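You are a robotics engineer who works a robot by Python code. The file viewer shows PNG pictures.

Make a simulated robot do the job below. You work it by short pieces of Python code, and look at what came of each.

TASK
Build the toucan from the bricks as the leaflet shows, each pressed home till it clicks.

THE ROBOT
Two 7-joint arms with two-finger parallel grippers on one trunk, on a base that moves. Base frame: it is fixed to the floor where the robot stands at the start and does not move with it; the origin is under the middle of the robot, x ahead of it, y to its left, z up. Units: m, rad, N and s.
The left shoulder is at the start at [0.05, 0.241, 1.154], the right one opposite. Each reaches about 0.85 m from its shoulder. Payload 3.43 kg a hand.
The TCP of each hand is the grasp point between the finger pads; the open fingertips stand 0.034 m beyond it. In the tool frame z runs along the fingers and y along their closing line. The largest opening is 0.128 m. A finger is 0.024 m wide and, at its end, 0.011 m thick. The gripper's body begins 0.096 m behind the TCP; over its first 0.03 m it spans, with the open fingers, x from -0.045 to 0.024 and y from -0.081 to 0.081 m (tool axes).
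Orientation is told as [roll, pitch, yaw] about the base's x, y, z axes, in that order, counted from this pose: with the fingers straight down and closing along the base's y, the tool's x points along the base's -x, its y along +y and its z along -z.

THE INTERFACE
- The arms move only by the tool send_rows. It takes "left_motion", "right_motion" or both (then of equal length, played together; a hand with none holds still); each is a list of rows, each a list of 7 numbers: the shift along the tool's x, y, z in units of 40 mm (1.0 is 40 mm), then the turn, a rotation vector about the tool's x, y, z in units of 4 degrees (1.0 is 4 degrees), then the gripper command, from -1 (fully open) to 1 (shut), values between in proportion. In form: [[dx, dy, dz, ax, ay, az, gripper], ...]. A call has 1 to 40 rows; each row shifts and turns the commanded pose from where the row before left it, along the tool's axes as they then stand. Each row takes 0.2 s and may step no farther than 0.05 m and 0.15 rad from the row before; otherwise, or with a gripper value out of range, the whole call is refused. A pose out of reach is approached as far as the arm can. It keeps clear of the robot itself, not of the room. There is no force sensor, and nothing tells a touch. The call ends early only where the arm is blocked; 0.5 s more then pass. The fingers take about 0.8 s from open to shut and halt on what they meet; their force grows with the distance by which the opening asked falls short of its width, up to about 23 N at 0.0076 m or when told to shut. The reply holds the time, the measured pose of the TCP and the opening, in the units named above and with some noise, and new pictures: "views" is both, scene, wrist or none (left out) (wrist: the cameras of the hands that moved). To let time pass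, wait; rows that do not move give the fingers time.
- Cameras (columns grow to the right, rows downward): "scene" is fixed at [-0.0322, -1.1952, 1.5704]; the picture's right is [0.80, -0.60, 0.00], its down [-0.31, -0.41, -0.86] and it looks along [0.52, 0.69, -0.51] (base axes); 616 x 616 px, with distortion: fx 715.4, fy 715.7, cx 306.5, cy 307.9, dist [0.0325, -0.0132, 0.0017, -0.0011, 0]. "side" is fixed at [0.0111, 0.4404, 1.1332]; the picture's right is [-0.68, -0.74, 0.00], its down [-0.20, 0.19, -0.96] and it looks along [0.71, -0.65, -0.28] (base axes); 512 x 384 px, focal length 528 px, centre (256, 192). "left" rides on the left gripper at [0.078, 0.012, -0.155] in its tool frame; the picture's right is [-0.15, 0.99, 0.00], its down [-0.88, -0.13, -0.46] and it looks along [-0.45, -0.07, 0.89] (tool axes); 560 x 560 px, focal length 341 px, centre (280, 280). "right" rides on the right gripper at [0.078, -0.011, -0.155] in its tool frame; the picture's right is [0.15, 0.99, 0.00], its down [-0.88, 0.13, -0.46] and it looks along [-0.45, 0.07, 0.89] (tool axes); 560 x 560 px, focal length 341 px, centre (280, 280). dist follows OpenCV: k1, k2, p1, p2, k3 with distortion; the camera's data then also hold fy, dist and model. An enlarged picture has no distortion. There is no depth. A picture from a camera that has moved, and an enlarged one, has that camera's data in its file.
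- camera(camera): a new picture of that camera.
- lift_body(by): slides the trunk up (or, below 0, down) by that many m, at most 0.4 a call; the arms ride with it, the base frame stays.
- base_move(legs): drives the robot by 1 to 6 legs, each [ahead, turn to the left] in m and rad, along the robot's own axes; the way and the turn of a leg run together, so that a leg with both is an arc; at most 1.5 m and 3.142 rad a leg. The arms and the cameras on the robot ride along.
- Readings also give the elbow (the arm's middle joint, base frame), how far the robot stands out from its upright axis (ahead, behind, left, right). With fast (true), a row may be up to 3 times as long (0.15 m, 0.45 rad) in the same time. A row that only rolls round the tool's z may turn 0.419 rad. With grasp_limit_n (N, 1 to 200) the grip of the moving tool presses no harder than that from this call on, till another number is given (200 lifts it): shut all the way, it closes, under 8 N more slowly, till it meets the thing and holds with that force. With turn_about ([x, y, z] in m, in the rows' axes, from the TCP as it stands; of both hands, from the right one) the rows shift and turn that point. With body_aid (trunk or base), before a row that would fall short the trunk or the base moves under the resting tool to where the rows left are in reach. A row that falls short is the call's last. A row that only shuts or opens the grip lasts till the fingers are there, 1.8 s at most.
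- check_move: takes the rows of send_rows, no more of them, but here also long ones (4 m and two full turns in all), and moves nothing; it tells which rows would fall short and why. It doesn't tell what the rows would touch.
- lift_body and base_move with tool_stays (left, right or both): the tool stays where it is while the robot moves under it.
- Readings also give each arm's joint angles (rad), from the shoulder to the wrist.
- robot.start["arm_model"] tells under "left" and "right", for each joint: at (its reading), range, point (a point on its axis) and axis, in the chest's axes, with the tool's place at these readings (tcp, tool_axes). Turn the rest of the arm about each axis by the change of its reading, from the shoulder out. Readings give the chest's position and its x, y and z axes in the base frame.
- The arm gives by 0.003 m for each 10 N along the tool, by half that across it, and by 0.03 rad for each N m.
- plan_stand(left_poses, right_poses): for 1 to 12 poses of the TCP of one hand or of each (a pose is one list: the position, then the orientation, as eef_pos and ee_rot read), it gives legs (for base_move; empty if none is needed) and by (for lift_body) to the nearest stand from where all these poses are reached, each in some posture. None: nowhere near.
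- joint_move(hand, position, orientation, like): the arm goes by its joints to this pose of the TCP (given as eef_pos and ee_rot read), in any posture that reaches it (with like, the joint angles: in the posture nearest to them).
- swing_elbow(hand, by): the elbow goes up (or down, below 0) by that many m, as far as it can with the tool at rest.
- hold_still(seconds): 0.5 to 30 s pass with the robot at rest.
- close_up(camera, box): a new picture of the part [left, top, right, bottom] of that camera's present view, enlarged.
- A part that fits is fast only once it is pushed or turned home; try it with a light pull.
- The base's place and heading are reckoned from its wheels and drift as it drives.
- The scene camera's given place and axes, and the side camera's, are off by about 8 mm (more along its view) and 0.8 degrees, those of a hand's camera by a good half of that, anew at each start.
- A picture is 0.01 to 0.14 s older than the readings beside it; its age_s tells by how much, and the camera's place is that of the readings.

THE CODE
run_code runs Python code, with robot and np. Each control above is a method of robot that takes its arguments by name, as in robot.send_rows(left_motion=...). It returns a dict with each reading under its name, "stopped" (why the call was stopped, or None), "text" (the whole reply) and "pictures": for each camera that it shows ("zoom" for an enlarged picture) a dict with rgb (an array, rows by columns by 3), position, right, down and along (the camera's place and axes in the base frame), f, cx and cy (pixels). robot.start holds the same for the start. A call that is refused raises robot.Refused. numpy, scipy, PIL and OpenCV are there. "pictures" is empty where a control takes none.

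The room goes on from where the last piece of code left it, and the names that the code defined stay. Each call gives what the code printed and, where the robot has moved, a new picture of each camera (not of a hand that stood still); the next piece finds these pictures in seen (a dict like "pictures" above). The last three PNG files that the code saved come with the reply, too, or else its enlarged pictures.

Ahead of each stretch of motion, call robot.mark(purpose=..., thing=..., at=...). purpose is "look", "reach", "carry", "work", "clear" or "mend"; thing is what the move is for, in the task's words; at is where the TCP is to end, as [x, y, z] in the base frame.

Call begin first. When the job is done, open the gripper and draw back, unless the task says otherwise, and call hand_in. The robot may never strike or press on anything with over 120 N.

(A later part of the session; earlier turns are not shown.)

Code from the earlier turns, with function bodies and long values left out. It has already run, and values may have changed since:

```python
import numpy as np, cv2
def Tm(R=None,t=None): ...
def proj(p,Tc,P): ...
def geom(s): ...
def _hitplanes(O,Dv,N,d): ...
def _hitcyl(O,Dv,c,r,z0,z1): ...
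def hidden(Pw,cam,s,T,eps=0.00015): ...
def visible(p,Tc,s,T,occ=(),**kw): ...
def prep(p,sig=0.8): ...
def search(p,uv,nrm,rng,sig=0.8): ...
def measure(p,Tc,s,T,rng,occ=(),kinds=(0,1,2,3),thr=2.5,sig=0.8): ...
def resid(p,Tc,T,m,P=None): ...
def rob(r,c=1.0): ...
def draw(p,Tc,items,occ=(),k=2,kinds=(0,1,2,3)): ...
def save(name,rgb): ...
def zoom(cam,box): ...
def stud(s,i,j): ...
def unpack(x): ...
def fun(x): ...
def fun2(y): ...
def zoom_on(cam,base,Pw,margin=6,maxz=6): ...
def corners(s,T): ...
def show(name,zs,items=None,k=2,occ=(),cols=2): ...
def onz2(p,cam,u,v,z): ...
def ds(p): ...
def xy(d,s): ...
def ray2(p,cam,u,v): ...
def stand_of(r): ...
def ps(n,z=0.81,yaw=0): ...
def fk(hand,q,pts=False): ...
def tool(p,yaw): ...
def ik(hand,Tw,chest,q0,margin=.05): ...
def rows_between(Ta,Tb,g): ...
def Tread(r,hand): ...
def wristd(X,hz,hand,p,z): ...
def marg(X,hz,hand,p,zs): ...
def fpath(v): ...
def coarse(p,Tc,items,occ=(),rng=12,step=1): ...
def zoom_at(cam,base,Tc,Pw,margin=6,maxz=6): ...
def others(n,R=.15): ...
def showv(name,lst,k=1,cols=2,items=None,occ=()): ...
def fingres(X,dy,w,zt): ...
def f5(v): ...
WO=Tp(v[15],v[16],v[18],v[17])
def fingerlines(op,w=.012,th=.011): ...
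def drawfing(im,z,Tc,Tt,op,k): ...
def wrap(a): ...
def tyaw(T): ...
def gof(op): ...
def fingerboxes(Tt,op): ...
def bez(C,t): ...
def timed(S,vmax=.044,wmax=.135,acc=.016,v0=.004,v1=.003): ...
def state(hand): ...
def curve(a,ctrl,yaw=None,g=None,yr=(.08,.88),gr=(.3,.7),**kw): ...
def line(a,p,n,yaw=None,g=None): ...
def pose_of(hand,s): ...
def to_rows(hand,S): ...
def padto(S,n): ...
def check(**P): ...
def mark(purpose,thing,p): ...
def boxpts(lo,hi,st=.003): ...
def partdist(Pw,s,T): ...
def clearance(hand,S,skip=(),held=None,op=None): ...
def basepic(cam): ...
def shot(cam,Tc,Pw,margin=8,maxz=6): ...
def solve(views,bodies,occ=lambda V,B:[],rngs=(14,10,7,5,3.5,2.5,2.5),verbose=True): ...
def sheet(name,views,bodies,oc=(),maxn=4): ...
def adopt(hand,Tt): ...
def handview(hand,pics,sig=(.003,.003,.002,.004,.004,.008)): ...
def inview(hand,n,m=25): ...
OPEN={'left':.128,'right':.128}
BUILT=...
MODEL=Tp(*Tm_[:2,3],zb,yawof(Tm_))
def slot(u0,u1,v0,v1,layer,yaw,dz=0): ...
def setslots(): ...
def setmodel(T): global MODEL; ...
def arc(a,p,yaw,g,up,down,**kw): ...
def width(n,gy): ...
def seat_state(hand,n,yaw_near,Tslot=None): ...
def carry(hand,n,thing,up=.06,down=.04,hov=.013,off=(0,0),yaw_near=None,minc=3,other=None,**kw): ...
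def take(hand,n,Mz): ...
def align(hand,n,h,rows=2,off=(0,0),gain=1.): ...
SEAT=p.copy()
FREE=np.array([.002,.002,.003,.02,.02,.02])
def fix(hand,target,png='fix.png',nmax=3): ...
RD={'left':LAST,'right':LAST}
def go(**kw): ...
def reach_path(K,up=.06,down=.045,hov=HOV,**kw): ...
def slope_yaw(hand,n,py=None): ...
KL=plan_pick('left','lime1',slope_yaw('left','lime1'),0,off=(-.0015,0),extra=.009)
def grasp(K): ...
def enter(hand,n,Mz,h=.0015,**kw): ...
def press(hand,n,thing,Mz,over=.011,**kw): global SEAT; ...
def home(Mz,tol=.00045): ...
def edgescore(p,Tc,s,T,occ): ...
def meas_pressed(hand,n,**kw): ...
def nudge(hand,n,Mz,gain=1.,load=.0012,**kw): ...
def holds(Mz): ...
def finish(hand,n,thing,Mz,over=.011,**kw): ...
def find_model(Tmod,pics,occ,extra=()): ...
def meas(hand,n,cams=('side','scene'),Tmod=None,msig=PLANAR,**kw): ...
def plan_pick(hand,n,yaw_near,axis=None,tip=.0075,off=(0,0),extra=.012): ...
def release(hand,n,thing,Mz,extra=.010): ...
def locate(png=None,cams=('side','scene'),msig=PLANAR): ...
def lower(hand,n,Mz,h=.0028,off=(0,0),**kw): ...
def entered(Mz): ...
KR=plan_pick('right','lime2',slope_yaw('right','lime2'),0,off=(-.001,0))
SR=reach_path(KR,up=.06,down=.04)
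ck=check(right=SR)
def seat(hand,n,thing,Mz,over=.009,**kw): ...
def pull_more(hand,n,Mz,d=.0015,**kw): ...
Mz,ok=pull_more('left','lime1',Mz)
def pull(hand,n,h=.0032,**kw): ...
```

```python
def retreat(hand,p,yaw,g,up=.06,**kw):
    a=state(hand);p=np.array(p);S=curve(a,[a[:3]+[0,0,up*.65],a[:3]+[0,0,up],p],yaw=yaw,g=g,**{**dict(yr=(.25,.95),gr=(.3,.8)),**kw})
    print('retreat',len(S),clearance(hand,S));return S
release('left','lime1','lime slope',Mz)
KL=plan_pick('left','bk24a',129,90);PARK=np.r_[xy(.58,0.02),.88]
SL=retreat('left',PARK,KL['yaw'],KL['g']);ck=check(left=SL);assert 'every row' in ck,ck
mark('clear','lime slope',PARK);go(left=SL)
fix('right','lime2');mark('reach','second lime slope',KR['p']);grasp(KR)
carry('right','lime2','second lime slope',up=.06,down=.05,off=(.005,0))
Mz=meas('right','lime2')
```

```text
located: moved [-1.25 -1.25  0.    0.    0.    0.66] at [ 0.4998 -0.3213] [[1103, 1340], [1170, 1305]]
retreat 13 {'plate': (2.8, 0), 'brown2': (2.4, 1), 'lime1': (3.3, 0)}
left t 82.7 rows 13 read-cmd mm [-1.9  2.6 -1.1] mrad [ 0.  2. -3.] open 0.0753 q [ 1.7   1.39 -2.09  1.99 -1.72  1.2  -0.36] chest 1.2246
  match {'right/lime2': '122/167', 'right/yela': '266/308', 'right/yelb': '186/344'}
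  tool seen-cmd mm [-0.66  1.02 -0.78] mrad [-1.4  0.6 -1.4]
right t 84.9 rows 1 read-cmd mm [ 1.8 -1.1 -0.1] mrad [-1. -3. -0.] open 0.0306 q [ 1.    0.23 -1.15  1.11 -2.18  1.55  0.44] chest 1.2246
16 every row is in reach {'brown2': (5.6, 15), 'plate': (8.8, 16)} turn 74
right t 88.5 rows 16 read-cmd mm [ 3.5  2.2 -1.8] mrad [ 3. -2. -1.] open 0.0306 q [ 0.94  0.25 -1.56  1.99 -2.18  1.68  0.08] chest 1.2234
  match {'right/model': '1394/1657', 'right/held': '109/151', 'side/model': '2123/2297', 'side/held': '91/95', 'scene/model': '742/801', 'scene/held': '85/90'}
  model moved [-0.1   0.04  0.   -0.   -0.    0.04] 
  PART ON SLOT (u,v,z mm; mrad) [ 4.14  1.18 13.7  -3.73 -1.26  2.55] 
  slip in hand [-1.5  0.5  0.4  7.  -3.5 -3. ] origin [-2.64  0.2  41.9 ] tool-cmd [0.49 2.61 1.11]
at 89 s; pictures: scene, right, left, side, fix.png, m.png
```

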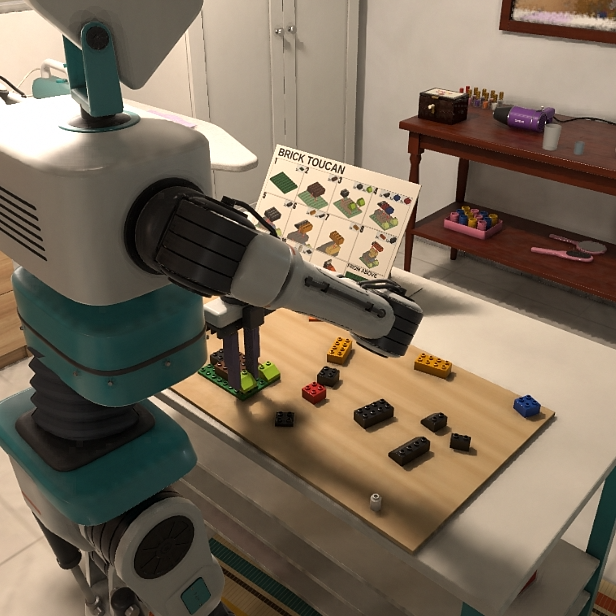

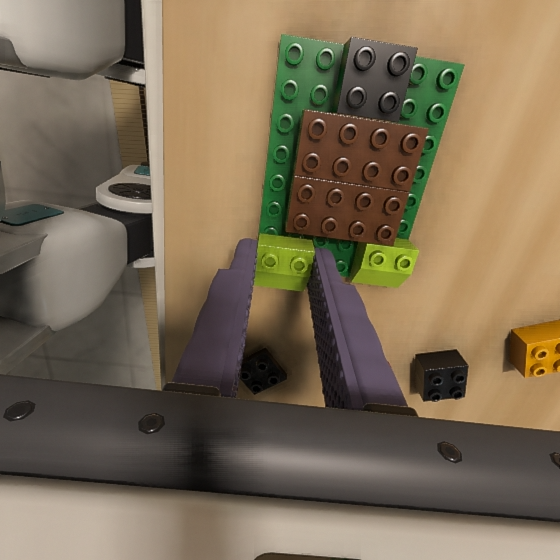

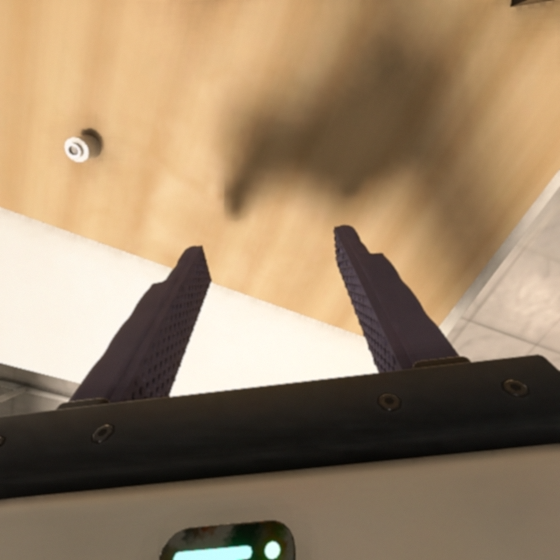

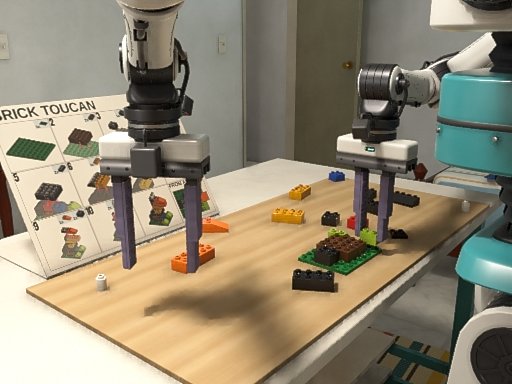

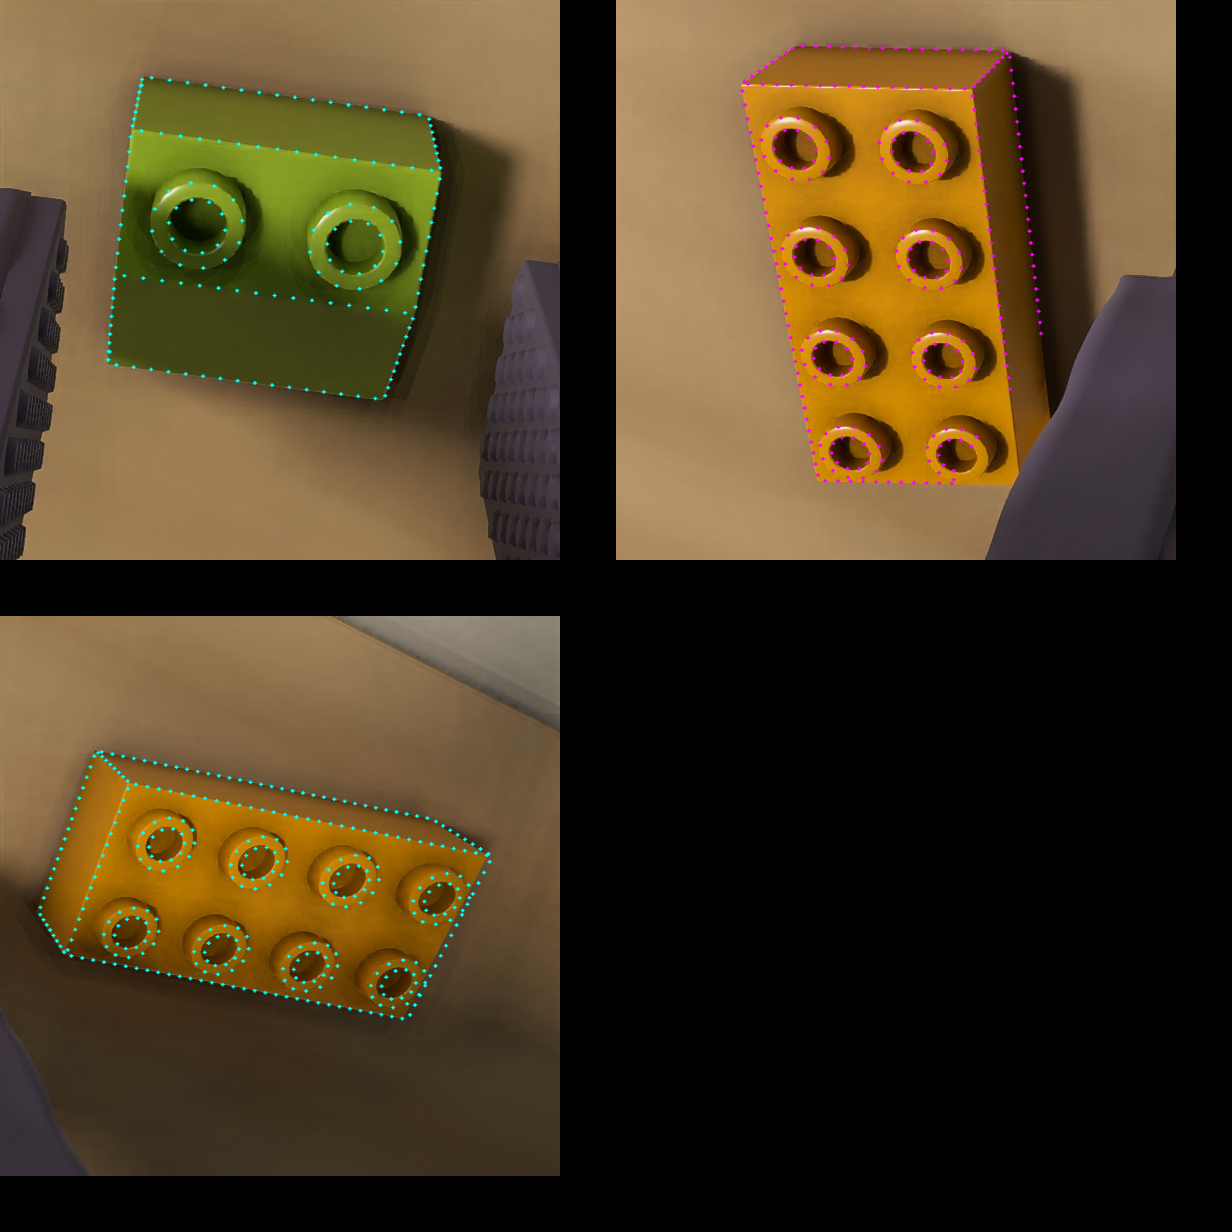

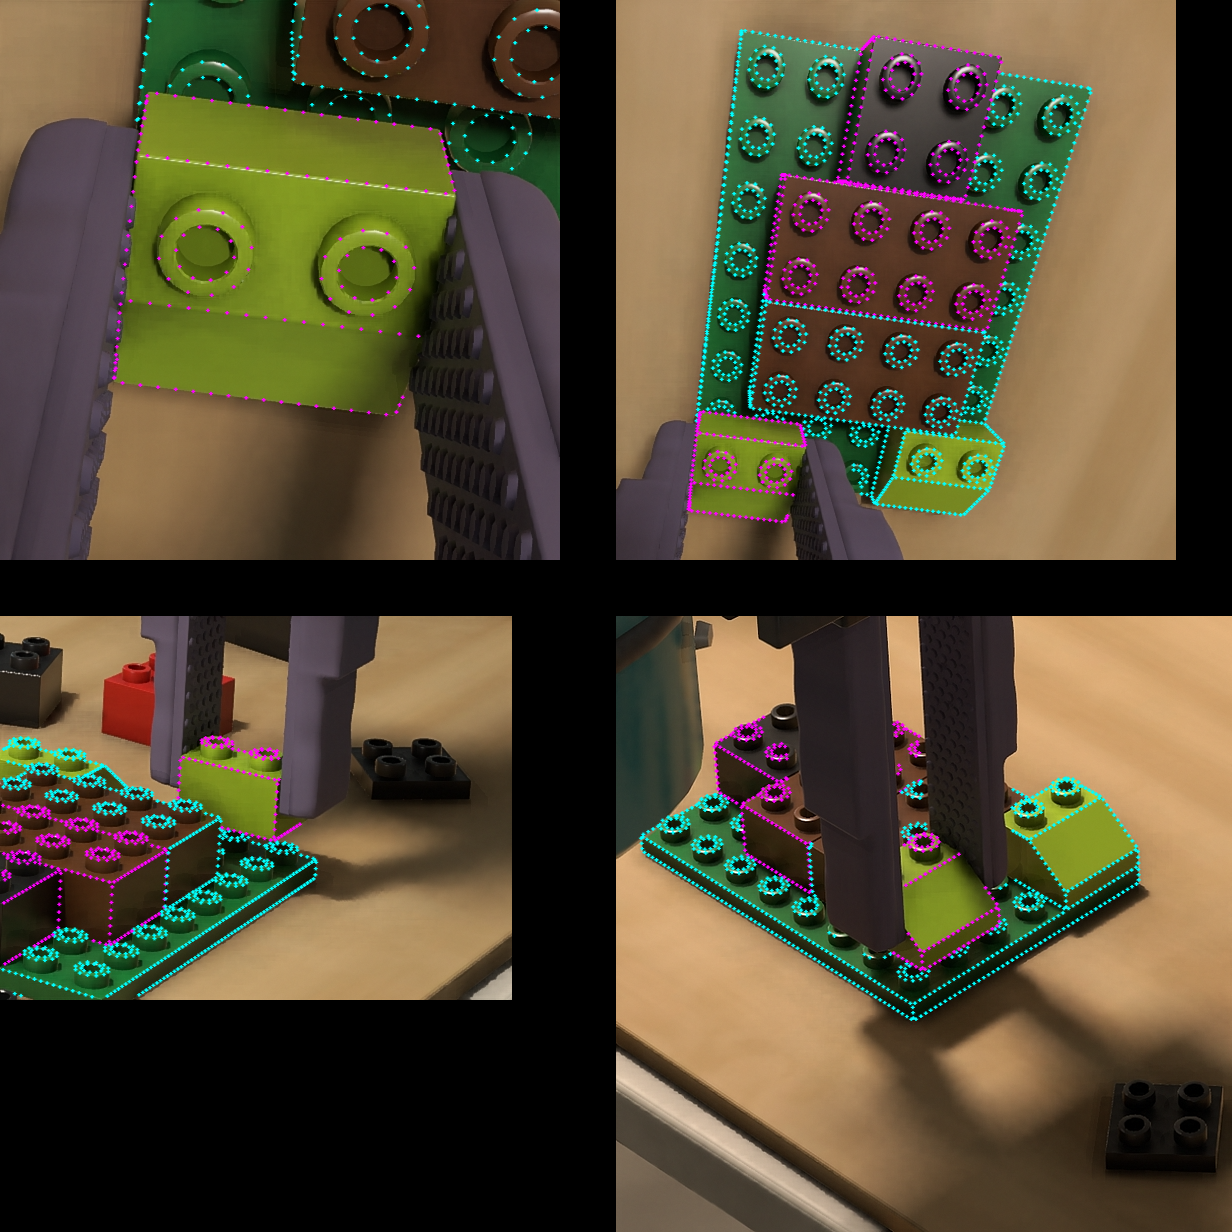

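```python
Mz,ok=seat('right','lime2','second lime slope',Mz)
```

```text
tool seen-cmd mm [ 2.5   0.88 -1.11] mrad [-3.3  2.2  0.4]
right t 89.8 rows 5 read-cmd mm [-0.  -0.3 -0.4] mrad [ 1. -4. -4.] open 0.0306 q [ 0.93  0.24 -1.57  1.97 -2.2   1.66  0.08] chest 1.2236
  match {'right/model': '1388/1597', 'right/held': '89/138', 'side/model': '2078/2231', 'side/held': '84/90', 'scene/model': '651/715', 'scene/held': '87/90'}
  model moved [ 0.01 -0.01 -0.   -0.   -0.    0.02] 
  PART ON SLOT (u,v,z mm; mrad) [ 0.84 -1.22  4.2   0.02 -1.3   2.84] 
  slip in hand [-0.  -0.1  0.1  0.1 -3.5 -0.8] origin [-2.72  0.28 42.01] tool-cmd [-1.2  -1.02  1.52]
right t 90.7 rows 3 read-cmd mm [-1.1  0.3 -2.1] mrad [ 3. -4. -4.] open 0.0306 q [ 0.93  0.24 -1.57  1.97 -2.2   1.66  0.08] chest 1.2234
  match {'right/model': '1398/1598', 'right/held': '94/138', 'side/model': '2083/2234', 'side/held': '86/90', 'scene/model': '658/718', 'scene/held': '89/90'}
  model moved [-0.41  0.76 -0.   -0.   -0.    2.24] 
  PART ON SLOT (u,v,z mm; mrad) [ 0.78 -1.19  4.2  -1.41 -1.62  0.89] 
  slip in hand [-0.  -0.   0.1  0.7 -3.2 -0.9] origin [-2.7   0.27 41.99] tool-cmd [-1.41 -1.48  1.68]
NOT ENTERED
at 91 s; pictures: scene, right, side, m.png
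```

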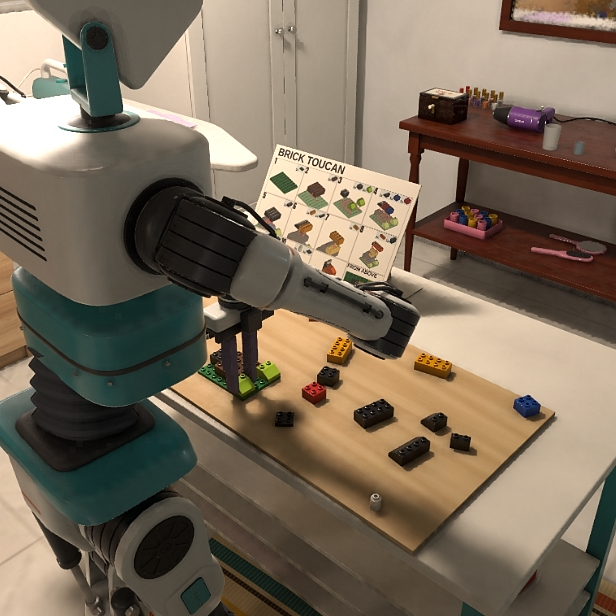

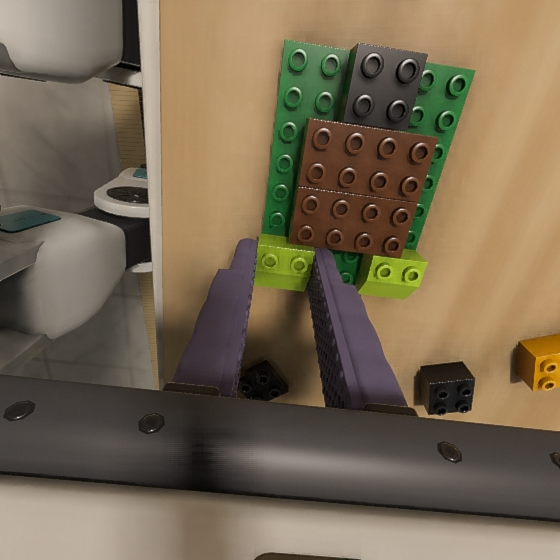

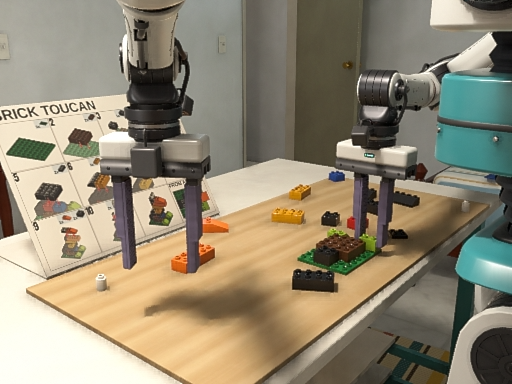

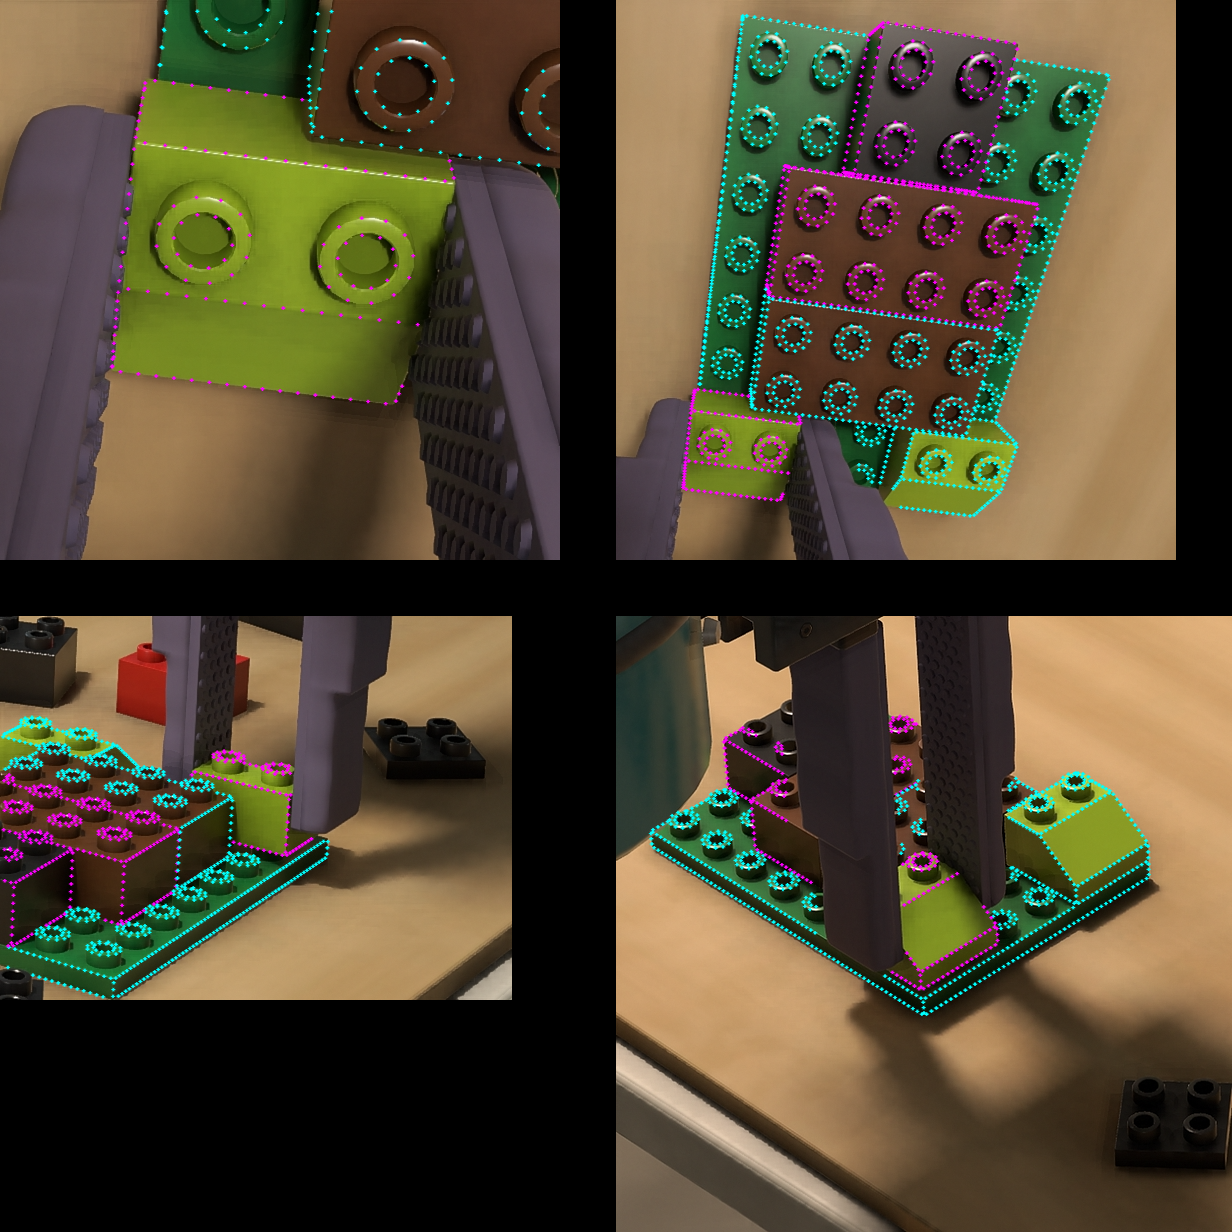

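```python
setmodel(Mz['Tm']);a=state('right');mark('work','second lime slope',a[:3])
d=MODEL[:3,:3]@[-.0003,.0005,0]
go(right=line(a,a[:3]+d+[0,0,.0033],2));Mz=meas('right','lime2')
```

```text
right t 91.6 rows 2 read-cmd mm [-0.2  0.6  0.6] mrad [ 3. -2. -4.] open 0.0306 q [ 0.93  0.24 -1.57  1.96 -2.2   1.66  0.08] chest 1.2233
  match {'right/model': '1398/1598', 'right/held': '86/136', 'side/model': '2086/2232', 'side/held': '86/89', 'scene/model': '664/728', 'scene/held': '85/90'}
  model moved [-0.28  0.5  -0.   -0.   -0.    1.48] 
  PART ON SLOT (u,v,z mm; mrad) [-0.04 -0.06  4.14 -1.74 -1.59 -0.99] 
  slip in hand [-0.  -0.   0.1  0.8 -3.8 -1.1] origin [-2.73  0.27 42.04] tool-cmd [-0.32 -0.55 -1.63]
at 92 s; pictures: scene, side, m.png
```

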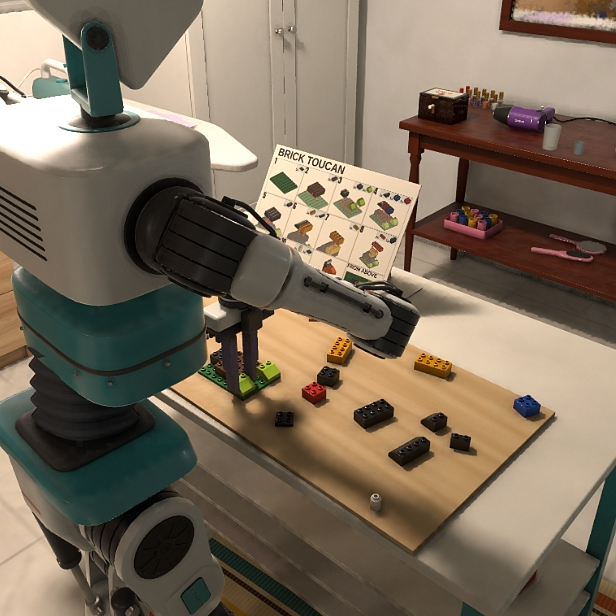

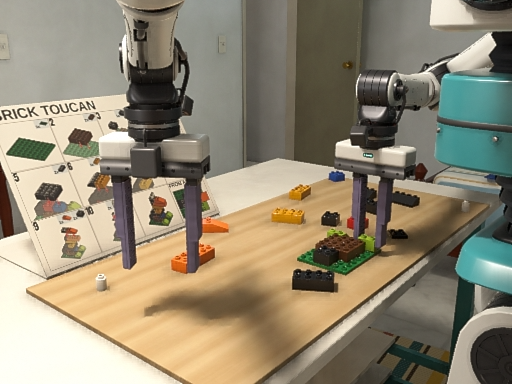

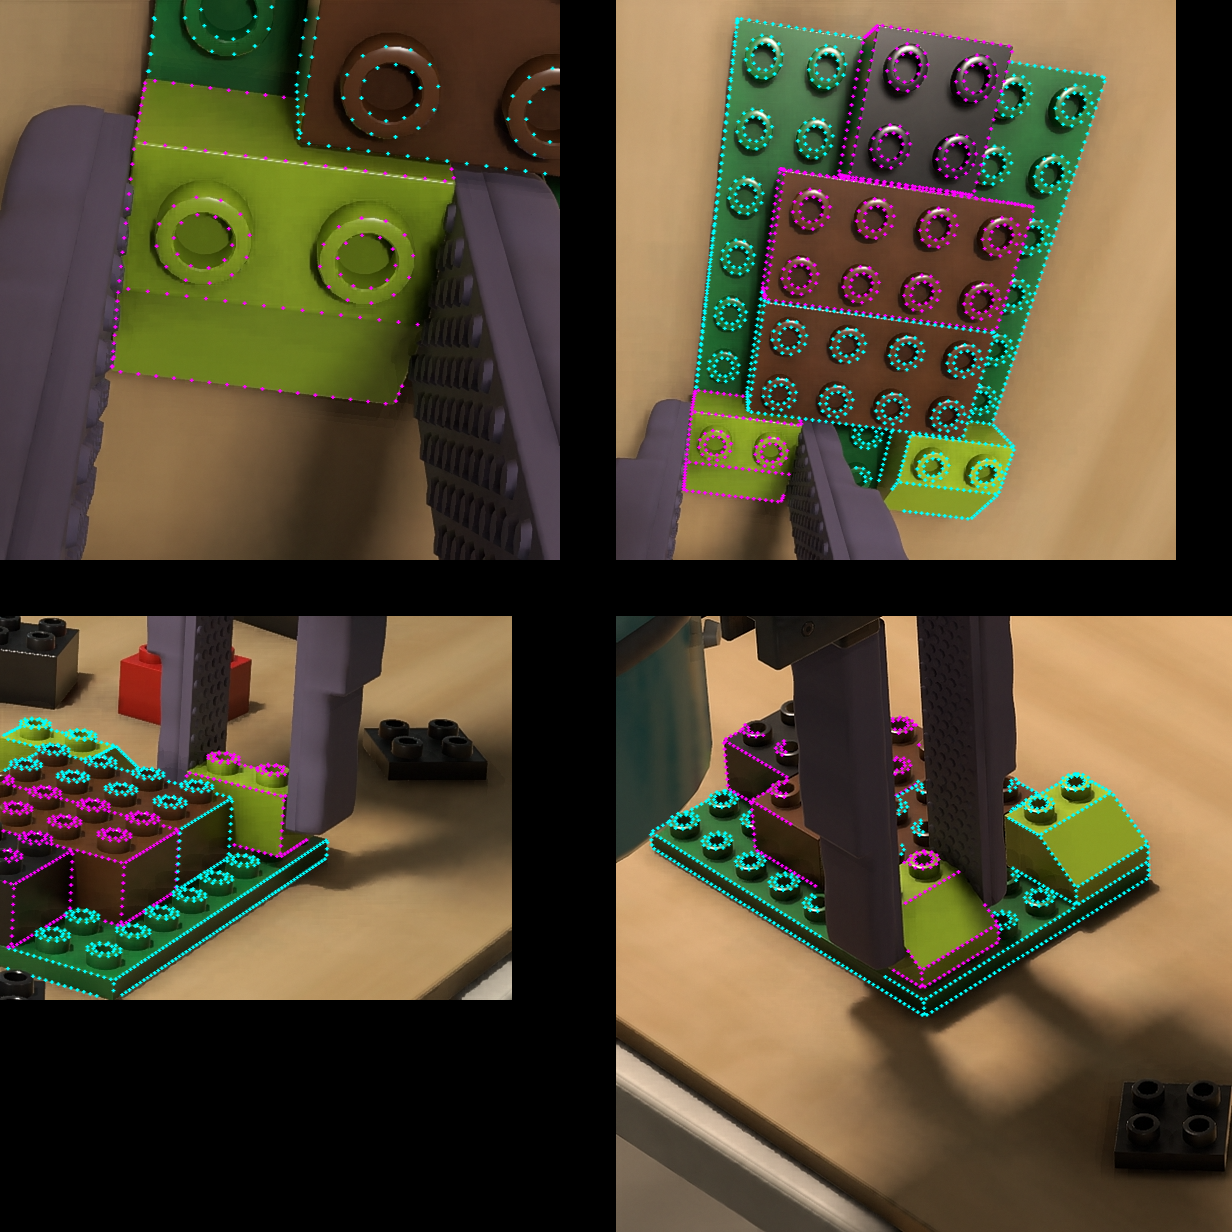

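```python
Mz,ok=finish('right','lime2','second lime slope',Mz,over=.009)
```

```text
(resting on the studs)
  tool-cmd [-0.32 -0.55 -1.63]
right t 92.7 rows 5 read-cmd mm [ 0.7  0.7 -8.3] mrad [ 0.  0. -3.] open 0.0307 q [ 0.93  0.24 -1.58  1.95 -2.21  1.65  0.07] chest 1.2241
  match {'right/model': '1400/1598', 'right/held': '82/134', 'side/model': '2047/2205', 'side/held': '72/75', 'scene/model': '617/665', 'scene/held': '89/90'}
  model moved [ 0.16  0.01 -0.   -0.   -0.   -0.34] 
  PART ON SLOT (u,v,z mm; mrad) [ 0.15  0.12 -0.07  4.17 -2.62  0.09] 
  slip in hand [-0.  -0.1  0.1 -0.3 -4.2 -0.1] origin [-2.78  0.29 42.1 ] tool-cmd [-0.25 -0.82  8.98]
right t 93.7 rows 3 read-cmd mm [0.4 2.  1.9] mrad [ 6. -2. -5.] open 0.0306 q [ 0.93  0.23 -1.58  1.95 -2.2   1.66  0.07] chest 1.2248
  match {'right/model': '1389/1597', 'right/held': '95/134', 'side/model': '2008/2239', 'side/held': '69/78', 'scene/model': '520/675', 'scene/held': '88/89'}
  model moved [ 0.06  0.09  0.81 -3.36 -4.47 -0.84] 
  PART ON SLOT (u,v,z mm; mrad) [ 0.07  0.14  0.02  4.73 -1.81  0.78] 
  slip in hand [ 0.1 -0.1 -0.4 -0.9 -6.  -0.6] origin [-2.75  0.3  41.63] tool-cmd [-0.33 -0.86 -2.48]
HOLDS
at 94 s; pictures: scene, right, side, m.png
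```

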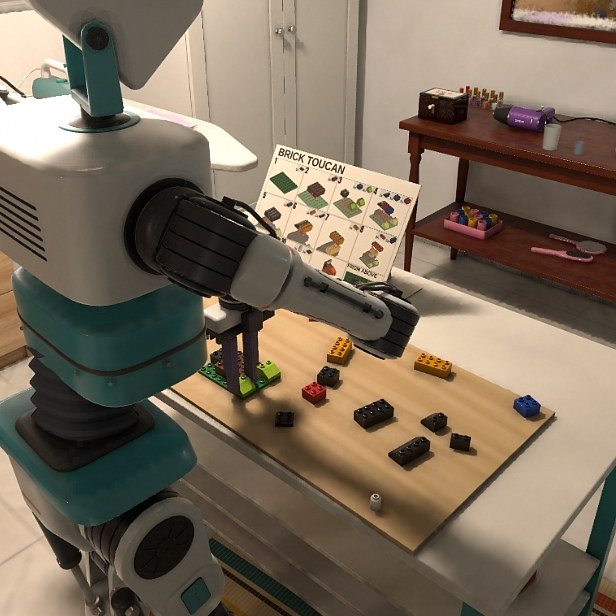

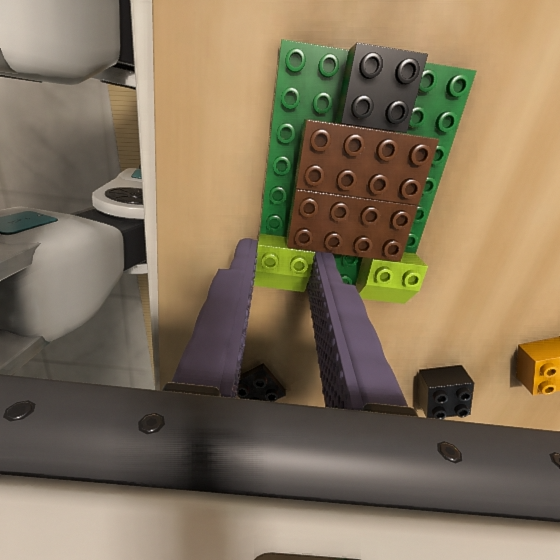

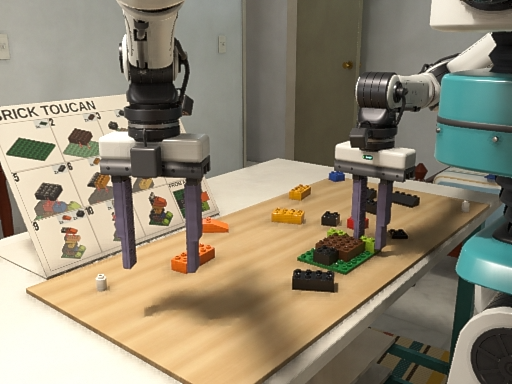

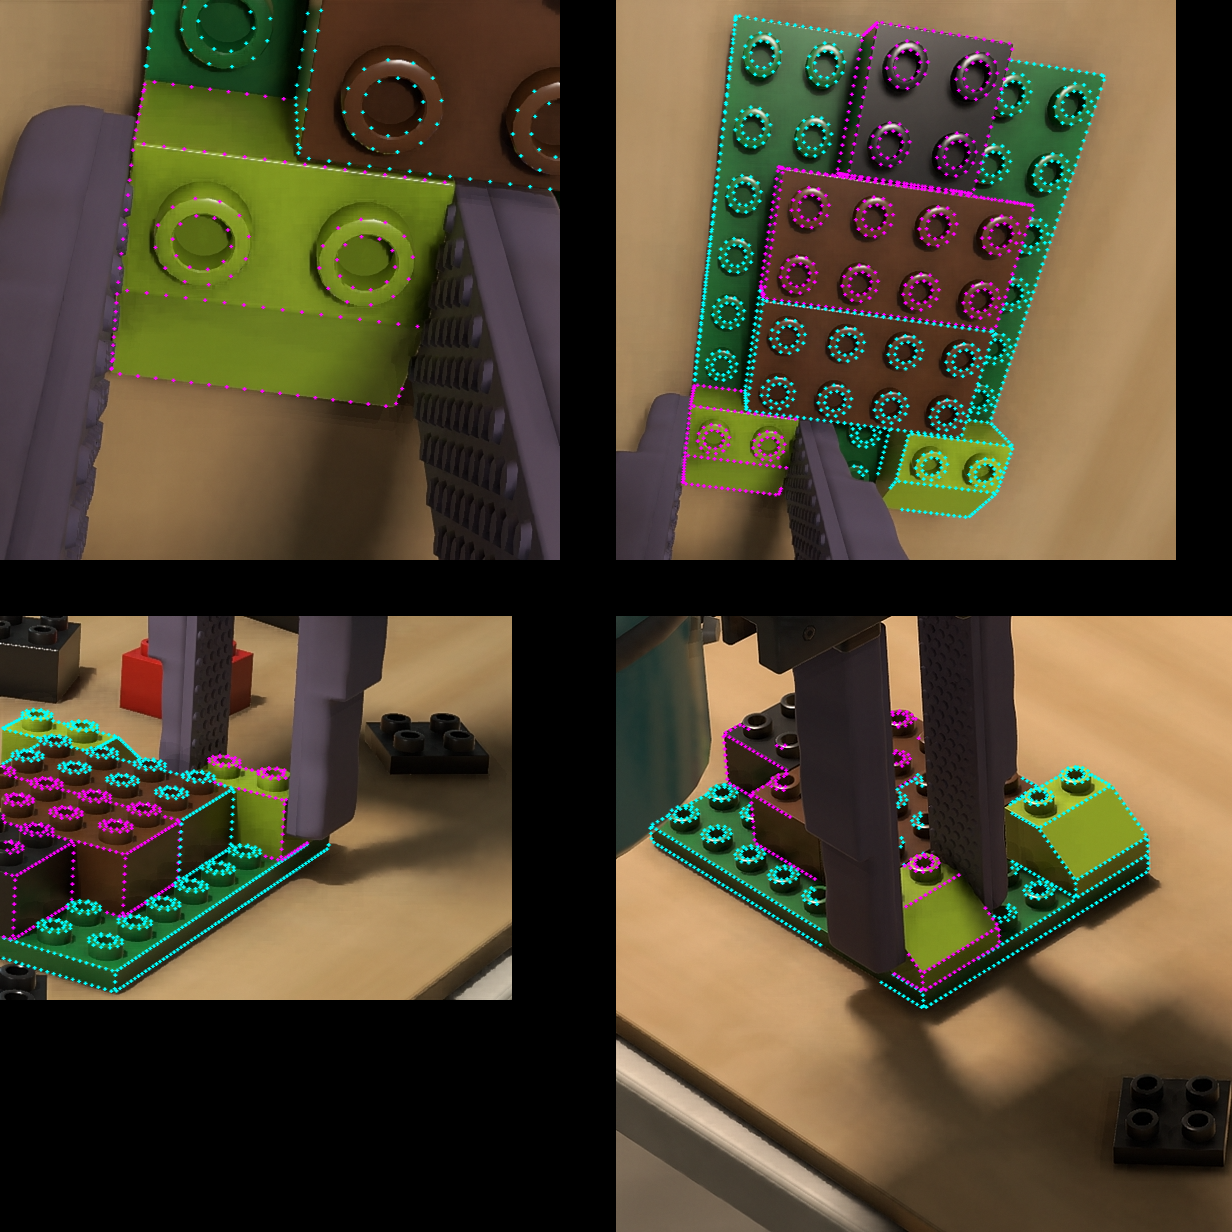

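```python
def release(hand,n,thing,Mz,extra=.010):
    a=state(hand);mark('clear',thing,[*a[:2],SEAT[2]])
    go(quiet=True,**{hand:line(a,[*a[:2],SEAT[2]-.0008],2)})
    s_=state(hand);s_[4]=gof(OPEN[hand]+.001+extra);go(quiet=True,**{hand:np.array([s_])})
    BUILT.append(n);setmodel(MODEL);locate()
def fetch(K,thing,up=.06,down=.045,cup=.06,cdown=.05,off=(0,0),other=None,rk={},ck={}):
    hand,n=K['hand'],K['n'];S=reach_path(K,up=up,down=down,**rk);t=check(**{hand:S},**(other or {}));assert 'every row' in t,t
    c=clearance(hand,S);bad={k:v for k,v in c.items() if v[0]<(1. if v[1]<=2 else 4)};assert not bad,bad
    mark('reach',thing,K['p']);go(**{hand:S},**(other or {}))
    fix(hand,n);grasp(K);carry(hand,n,thing,up=cup,down=cdown,off=off,**ck);return meas(hand,n)
release('right','lime2','second lime slope',Mz)
KR=plan_pick('right','bksl2',slope_yaw('right','bksl2'),0,off=(-.001,0))
Mz=fetch(KR,'small black slope',cup=.08)
```

```text
located: moved [-0.86  1.02 -0.    0.   -0.    0.42] at [ 0.5021 -0.3198] [[1261, 1356], [760, 816]]
right bksl2 12 turn -9 path {'plate': (2.7, 0), 'brown2': (1.5, 0), 'lime2': (4.3, 0), 'lime1': (14.3, 1), 'bksl2': (11.7, 12)}
   at grasp {'bksl2': (6.3, 0)}
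right t 97.9 rows 12 read-cmd mm [-1.   2.5  2. ] mrad [ 2.  2. -2.] open 0.0427 q [ 1.03  0.94 -1.34  1.68 -1.91  1.4  -0.72] chest 1.225
  match {'right/bksl2': '122/159', 'right/bk12': '99/140', 'right/bksl4': '200/232', 'right/bk24b': '198/306'}
  tool seen-cmd mm [-1.57  0.39  1.63] mrad [-2.3  1.3 -0.4]
right t 99.6 rows 1 read-cmd mm [1.  0.3 1.3] mrad [ 2.  2. -2.] open 0.0306 q [ 1.    0.91 -1.35  1.65 -1.94  1.36 -0.72] chest 1.225
15 every row is in reach {'brown1': (9.6, 15), 'bk22a': (8.8, 15)} turn 10
right t 103.0 rows 15 read-cmd mm [-0.5 -0.1  0.8] mrad [-2.  2. -1.] open 0.0306 q [ 1.04 -0.06 -1.55  1.64 -2.1   1.66  0.05] chest 1.225
  match {'right/model': '839/977', 'right/held': '101/141', 'side/model': '1704/1992', 'side/held': '78/90', 'scene/model': '1164/1353', 'scene/held': '95/110'}
  model moved [ 0.02 -0.03 -0.   -0.   -0.   -0.18] 
  PART ON SLOT (u,v,z mm; mrad) [ 0.98  0.31 13.54  1.17  6.12  0.93] 
  slip in hand [-0.6  0.2 -1.   1.5  3.3 -2.3] origin [ 0.52  0.18 40.52] tool-cmd [ 0.09 -0.63 -0.44]
at 103 s; pictures: scene, right, side, fix.png, m.png
```

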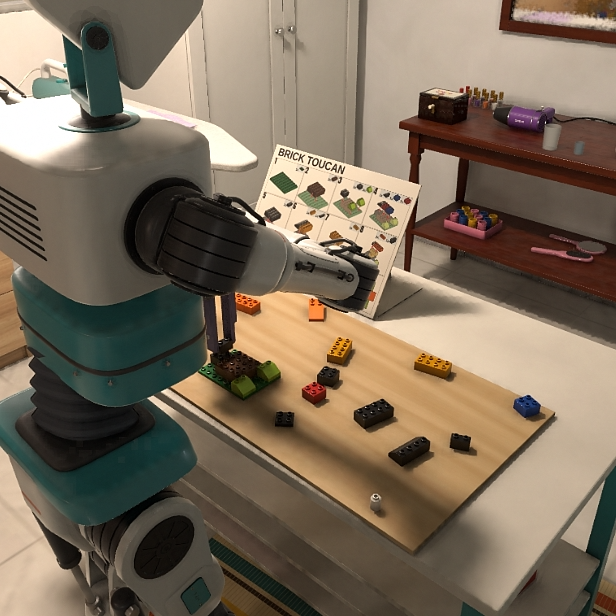

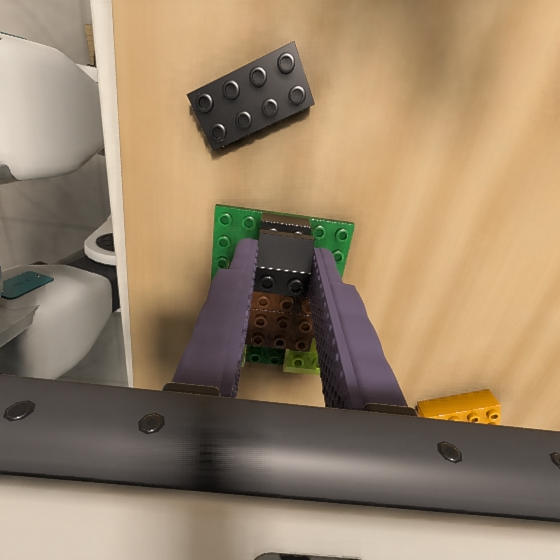

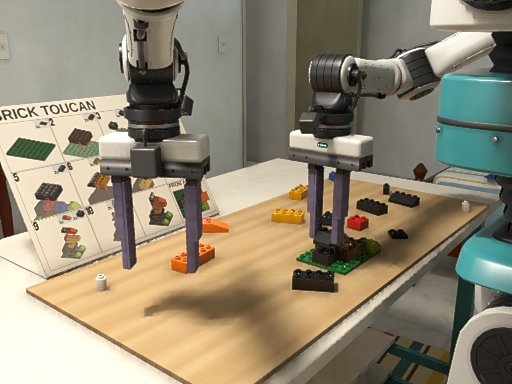

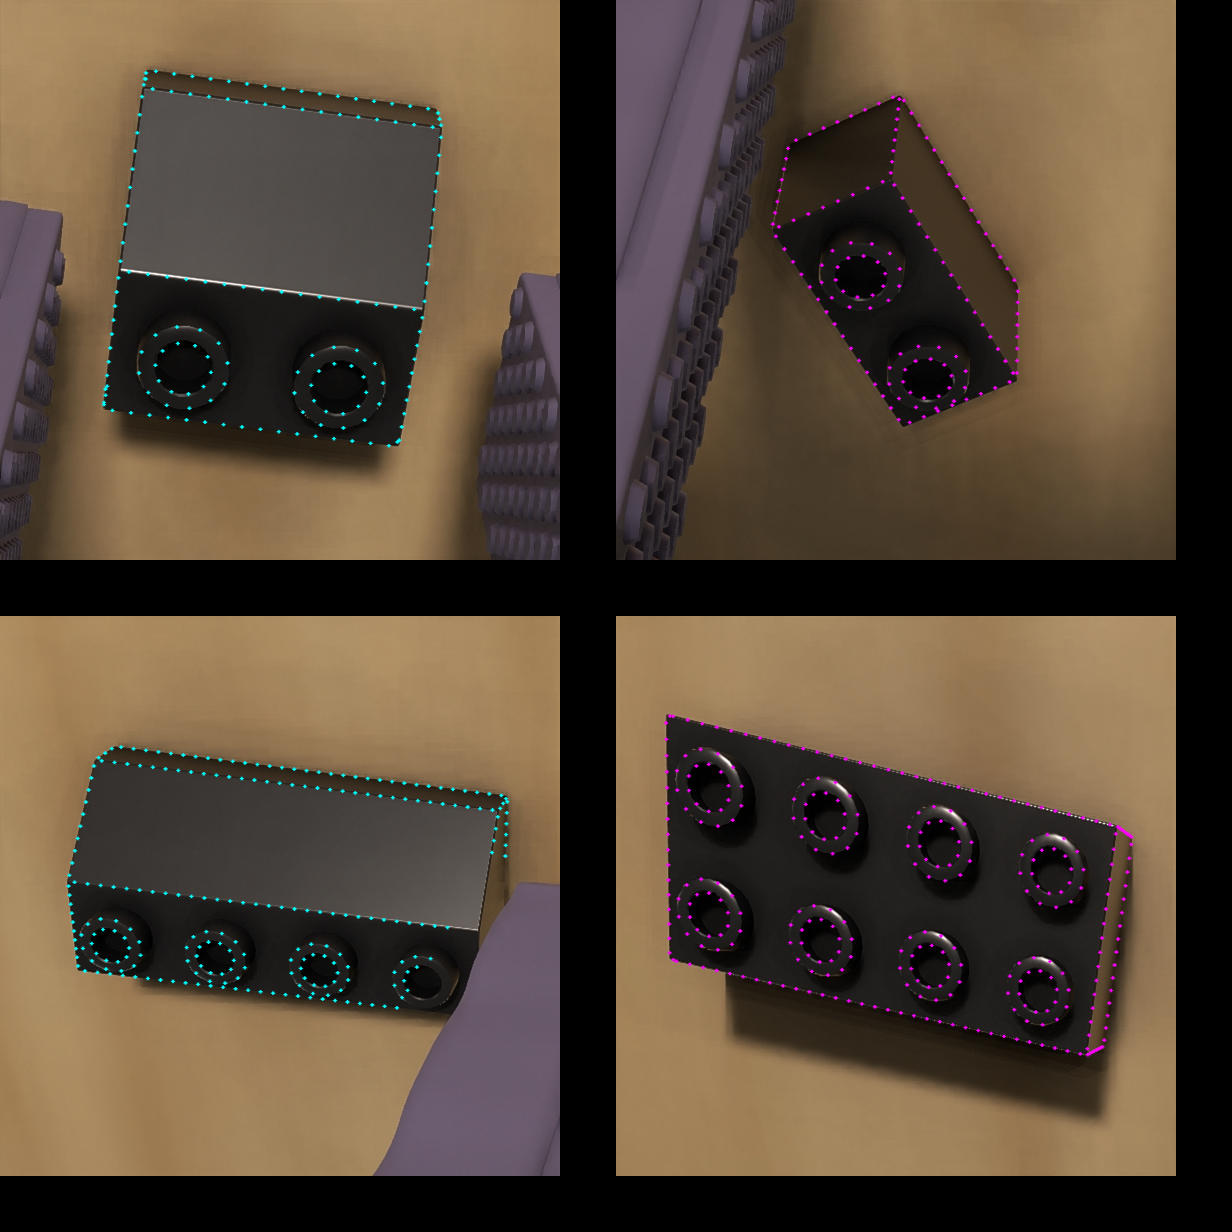

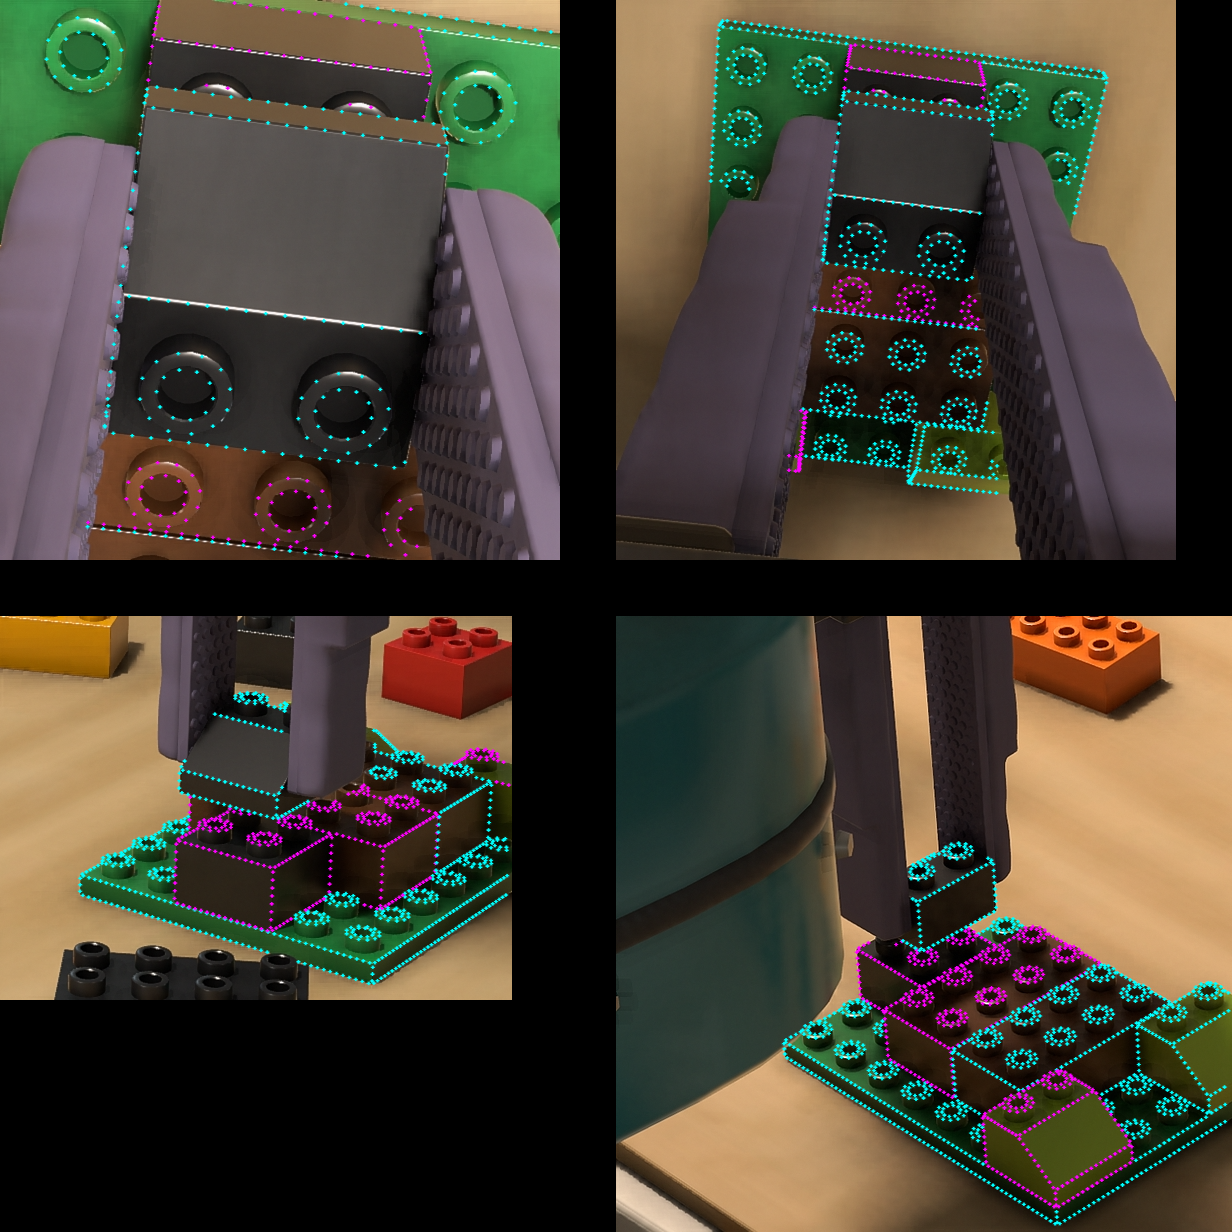

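```python
def lined(Mz,tol=.00055): return np.linalg.norm(Mz['rel'][:2])<tol
def trim(hand,n,Mz,gain=1.,**kw):
    setmodel(Mz['Tm']);a=state(hand);d=-gain*MODEL[:3,:3]@[*Mz['rel'][:2],0];z=Mz['rel'][2]
    dz=min(0,.0052-z)*.6 if z>.0045 else .0018
    go(**{hand:line(a,a[:3]+d+[0,0,dz],2)});return meas(hand,n,**kw)
def seat(hand,n,thing,Mz,over=.009,**kw):
    Mz=lower(hand,n,Mz,h=.0050,**kw)
    for i in range(2):
        if lined(Mz) or np.abs(Mz['rel'][:2]).max()>.003: break
        Mz=trim(hand,n,Mz,**kw)
    if not lined(Mz): print('NOT IN LINE');return Mz,False
    return finish(hand,n,thing,Mz,over,**kw)
def pull(hand,n,h=.0038,**kw):
    a=state(hand);go(**{hand:line(a,[*a[:2],SEAT[2]+h],3)})
    h2=np.clip((WO@Tread(RD[hand],hand))[2,3]-SEAT[2],.001,h)
    return meas(hand,n,Tmod=Tm(None,[0,0,h2])@MODEL,msig=FREE,**kw)
Mz,ok=seat('right','bksl2','small black slope',Mz)
```

```text
tool seen-cmd mm [-0.63 -0.01  0.44] mrad [-2.7  2.9  1.6]
right t 104.2 rows 5 read-cmd mm [ 1.3  0.2 -1.3] mrad [-2.  0. -6.] open 0.0306 q [ 1.03 -0.07 -1.56  1.63 -2.11  1.64  0.05] chest 1.225
  match {'right/model': '798/929', 'right/held': '104/141', 'side/model': '1610/1851', 'side/held': '81/90', 'scene/model': '1129/1308', 'scene/held': '83/110'}
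  model moved [ 0.04  0.01 -0.   -0.   -0.    0.03] 
  PART ON SLOT (u,v,z mm; mrad) [-0.43  0.09  6.91  1.91 10.79  1.01] 
  slip in hand [-0.1 -0.  -0.   1.8  0.7 -0.4] origin [ 0.56  0.2  40.51] tool-cmd [0.04 0.3  1.9 ]
  (resting on the studs)
  tool-cmd [0.04 0.3  1.9 ]
right t 105.6 rows 5 read-cmd mm [ 2.1 -0.2 -8.5] mrad [-2. -1. -5.] open 0.0306 q [ 1.02 -0.07 -1.57  1.61 -2.12  1.63  0.04] chest 1.2241
  match {'right/model': '747/896', 'right/held': '106/141', 'side/model': '1527/1767', 'side/held': '70/90', 'scene/model': '1112/1293', 'scene/held': '89/108'}
  model moved [-0.74 -0.15 -0.   -0.   -0.    0.37] 
  PART ON SLOT (u,v,z mm; mrad) [-0.2   0.15  0.06  0.6   5.57  1.54] 
  slip in hand [ 0.   0.1  0.1  3.3 -6.8 -1.2] origin [ 0.47  0.23 40.62] tool-cmd [-0.19  0.98  9.16]
right t 106.4 rows 3 read-cmd mm [1.5 1.5 0. ] mrad [ 0.  5. -5.] open 0.0306 q [ 1.03 -0.07 -1.57  1.62 -2.11  1.63  0.05] chest 1.2232
  match {'right/model': '748/897', 'right/held': '103/141', 'side/model': '1554/1779', 'side/held': '71/90', 'scene/model': '1087/1292', 'scene/held': '92/109'}
  model moved [-0.25 -0.17  2.27 -0.48  2.97 -0.99] 
  PART ON SLOT (u,v,z mm; mrad) [-0.26  0.1   0.14  0.22  6.89  1.59] 
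  slip in hand [-0.   0.   0.   3.8 -4.9 -1.1] origin [ 0.51  0.19 40.55] tool-cmd [ 0.    0.88 -1.22]
HOLDS
at 106 s; pictures: scene, right, side, m.png
```

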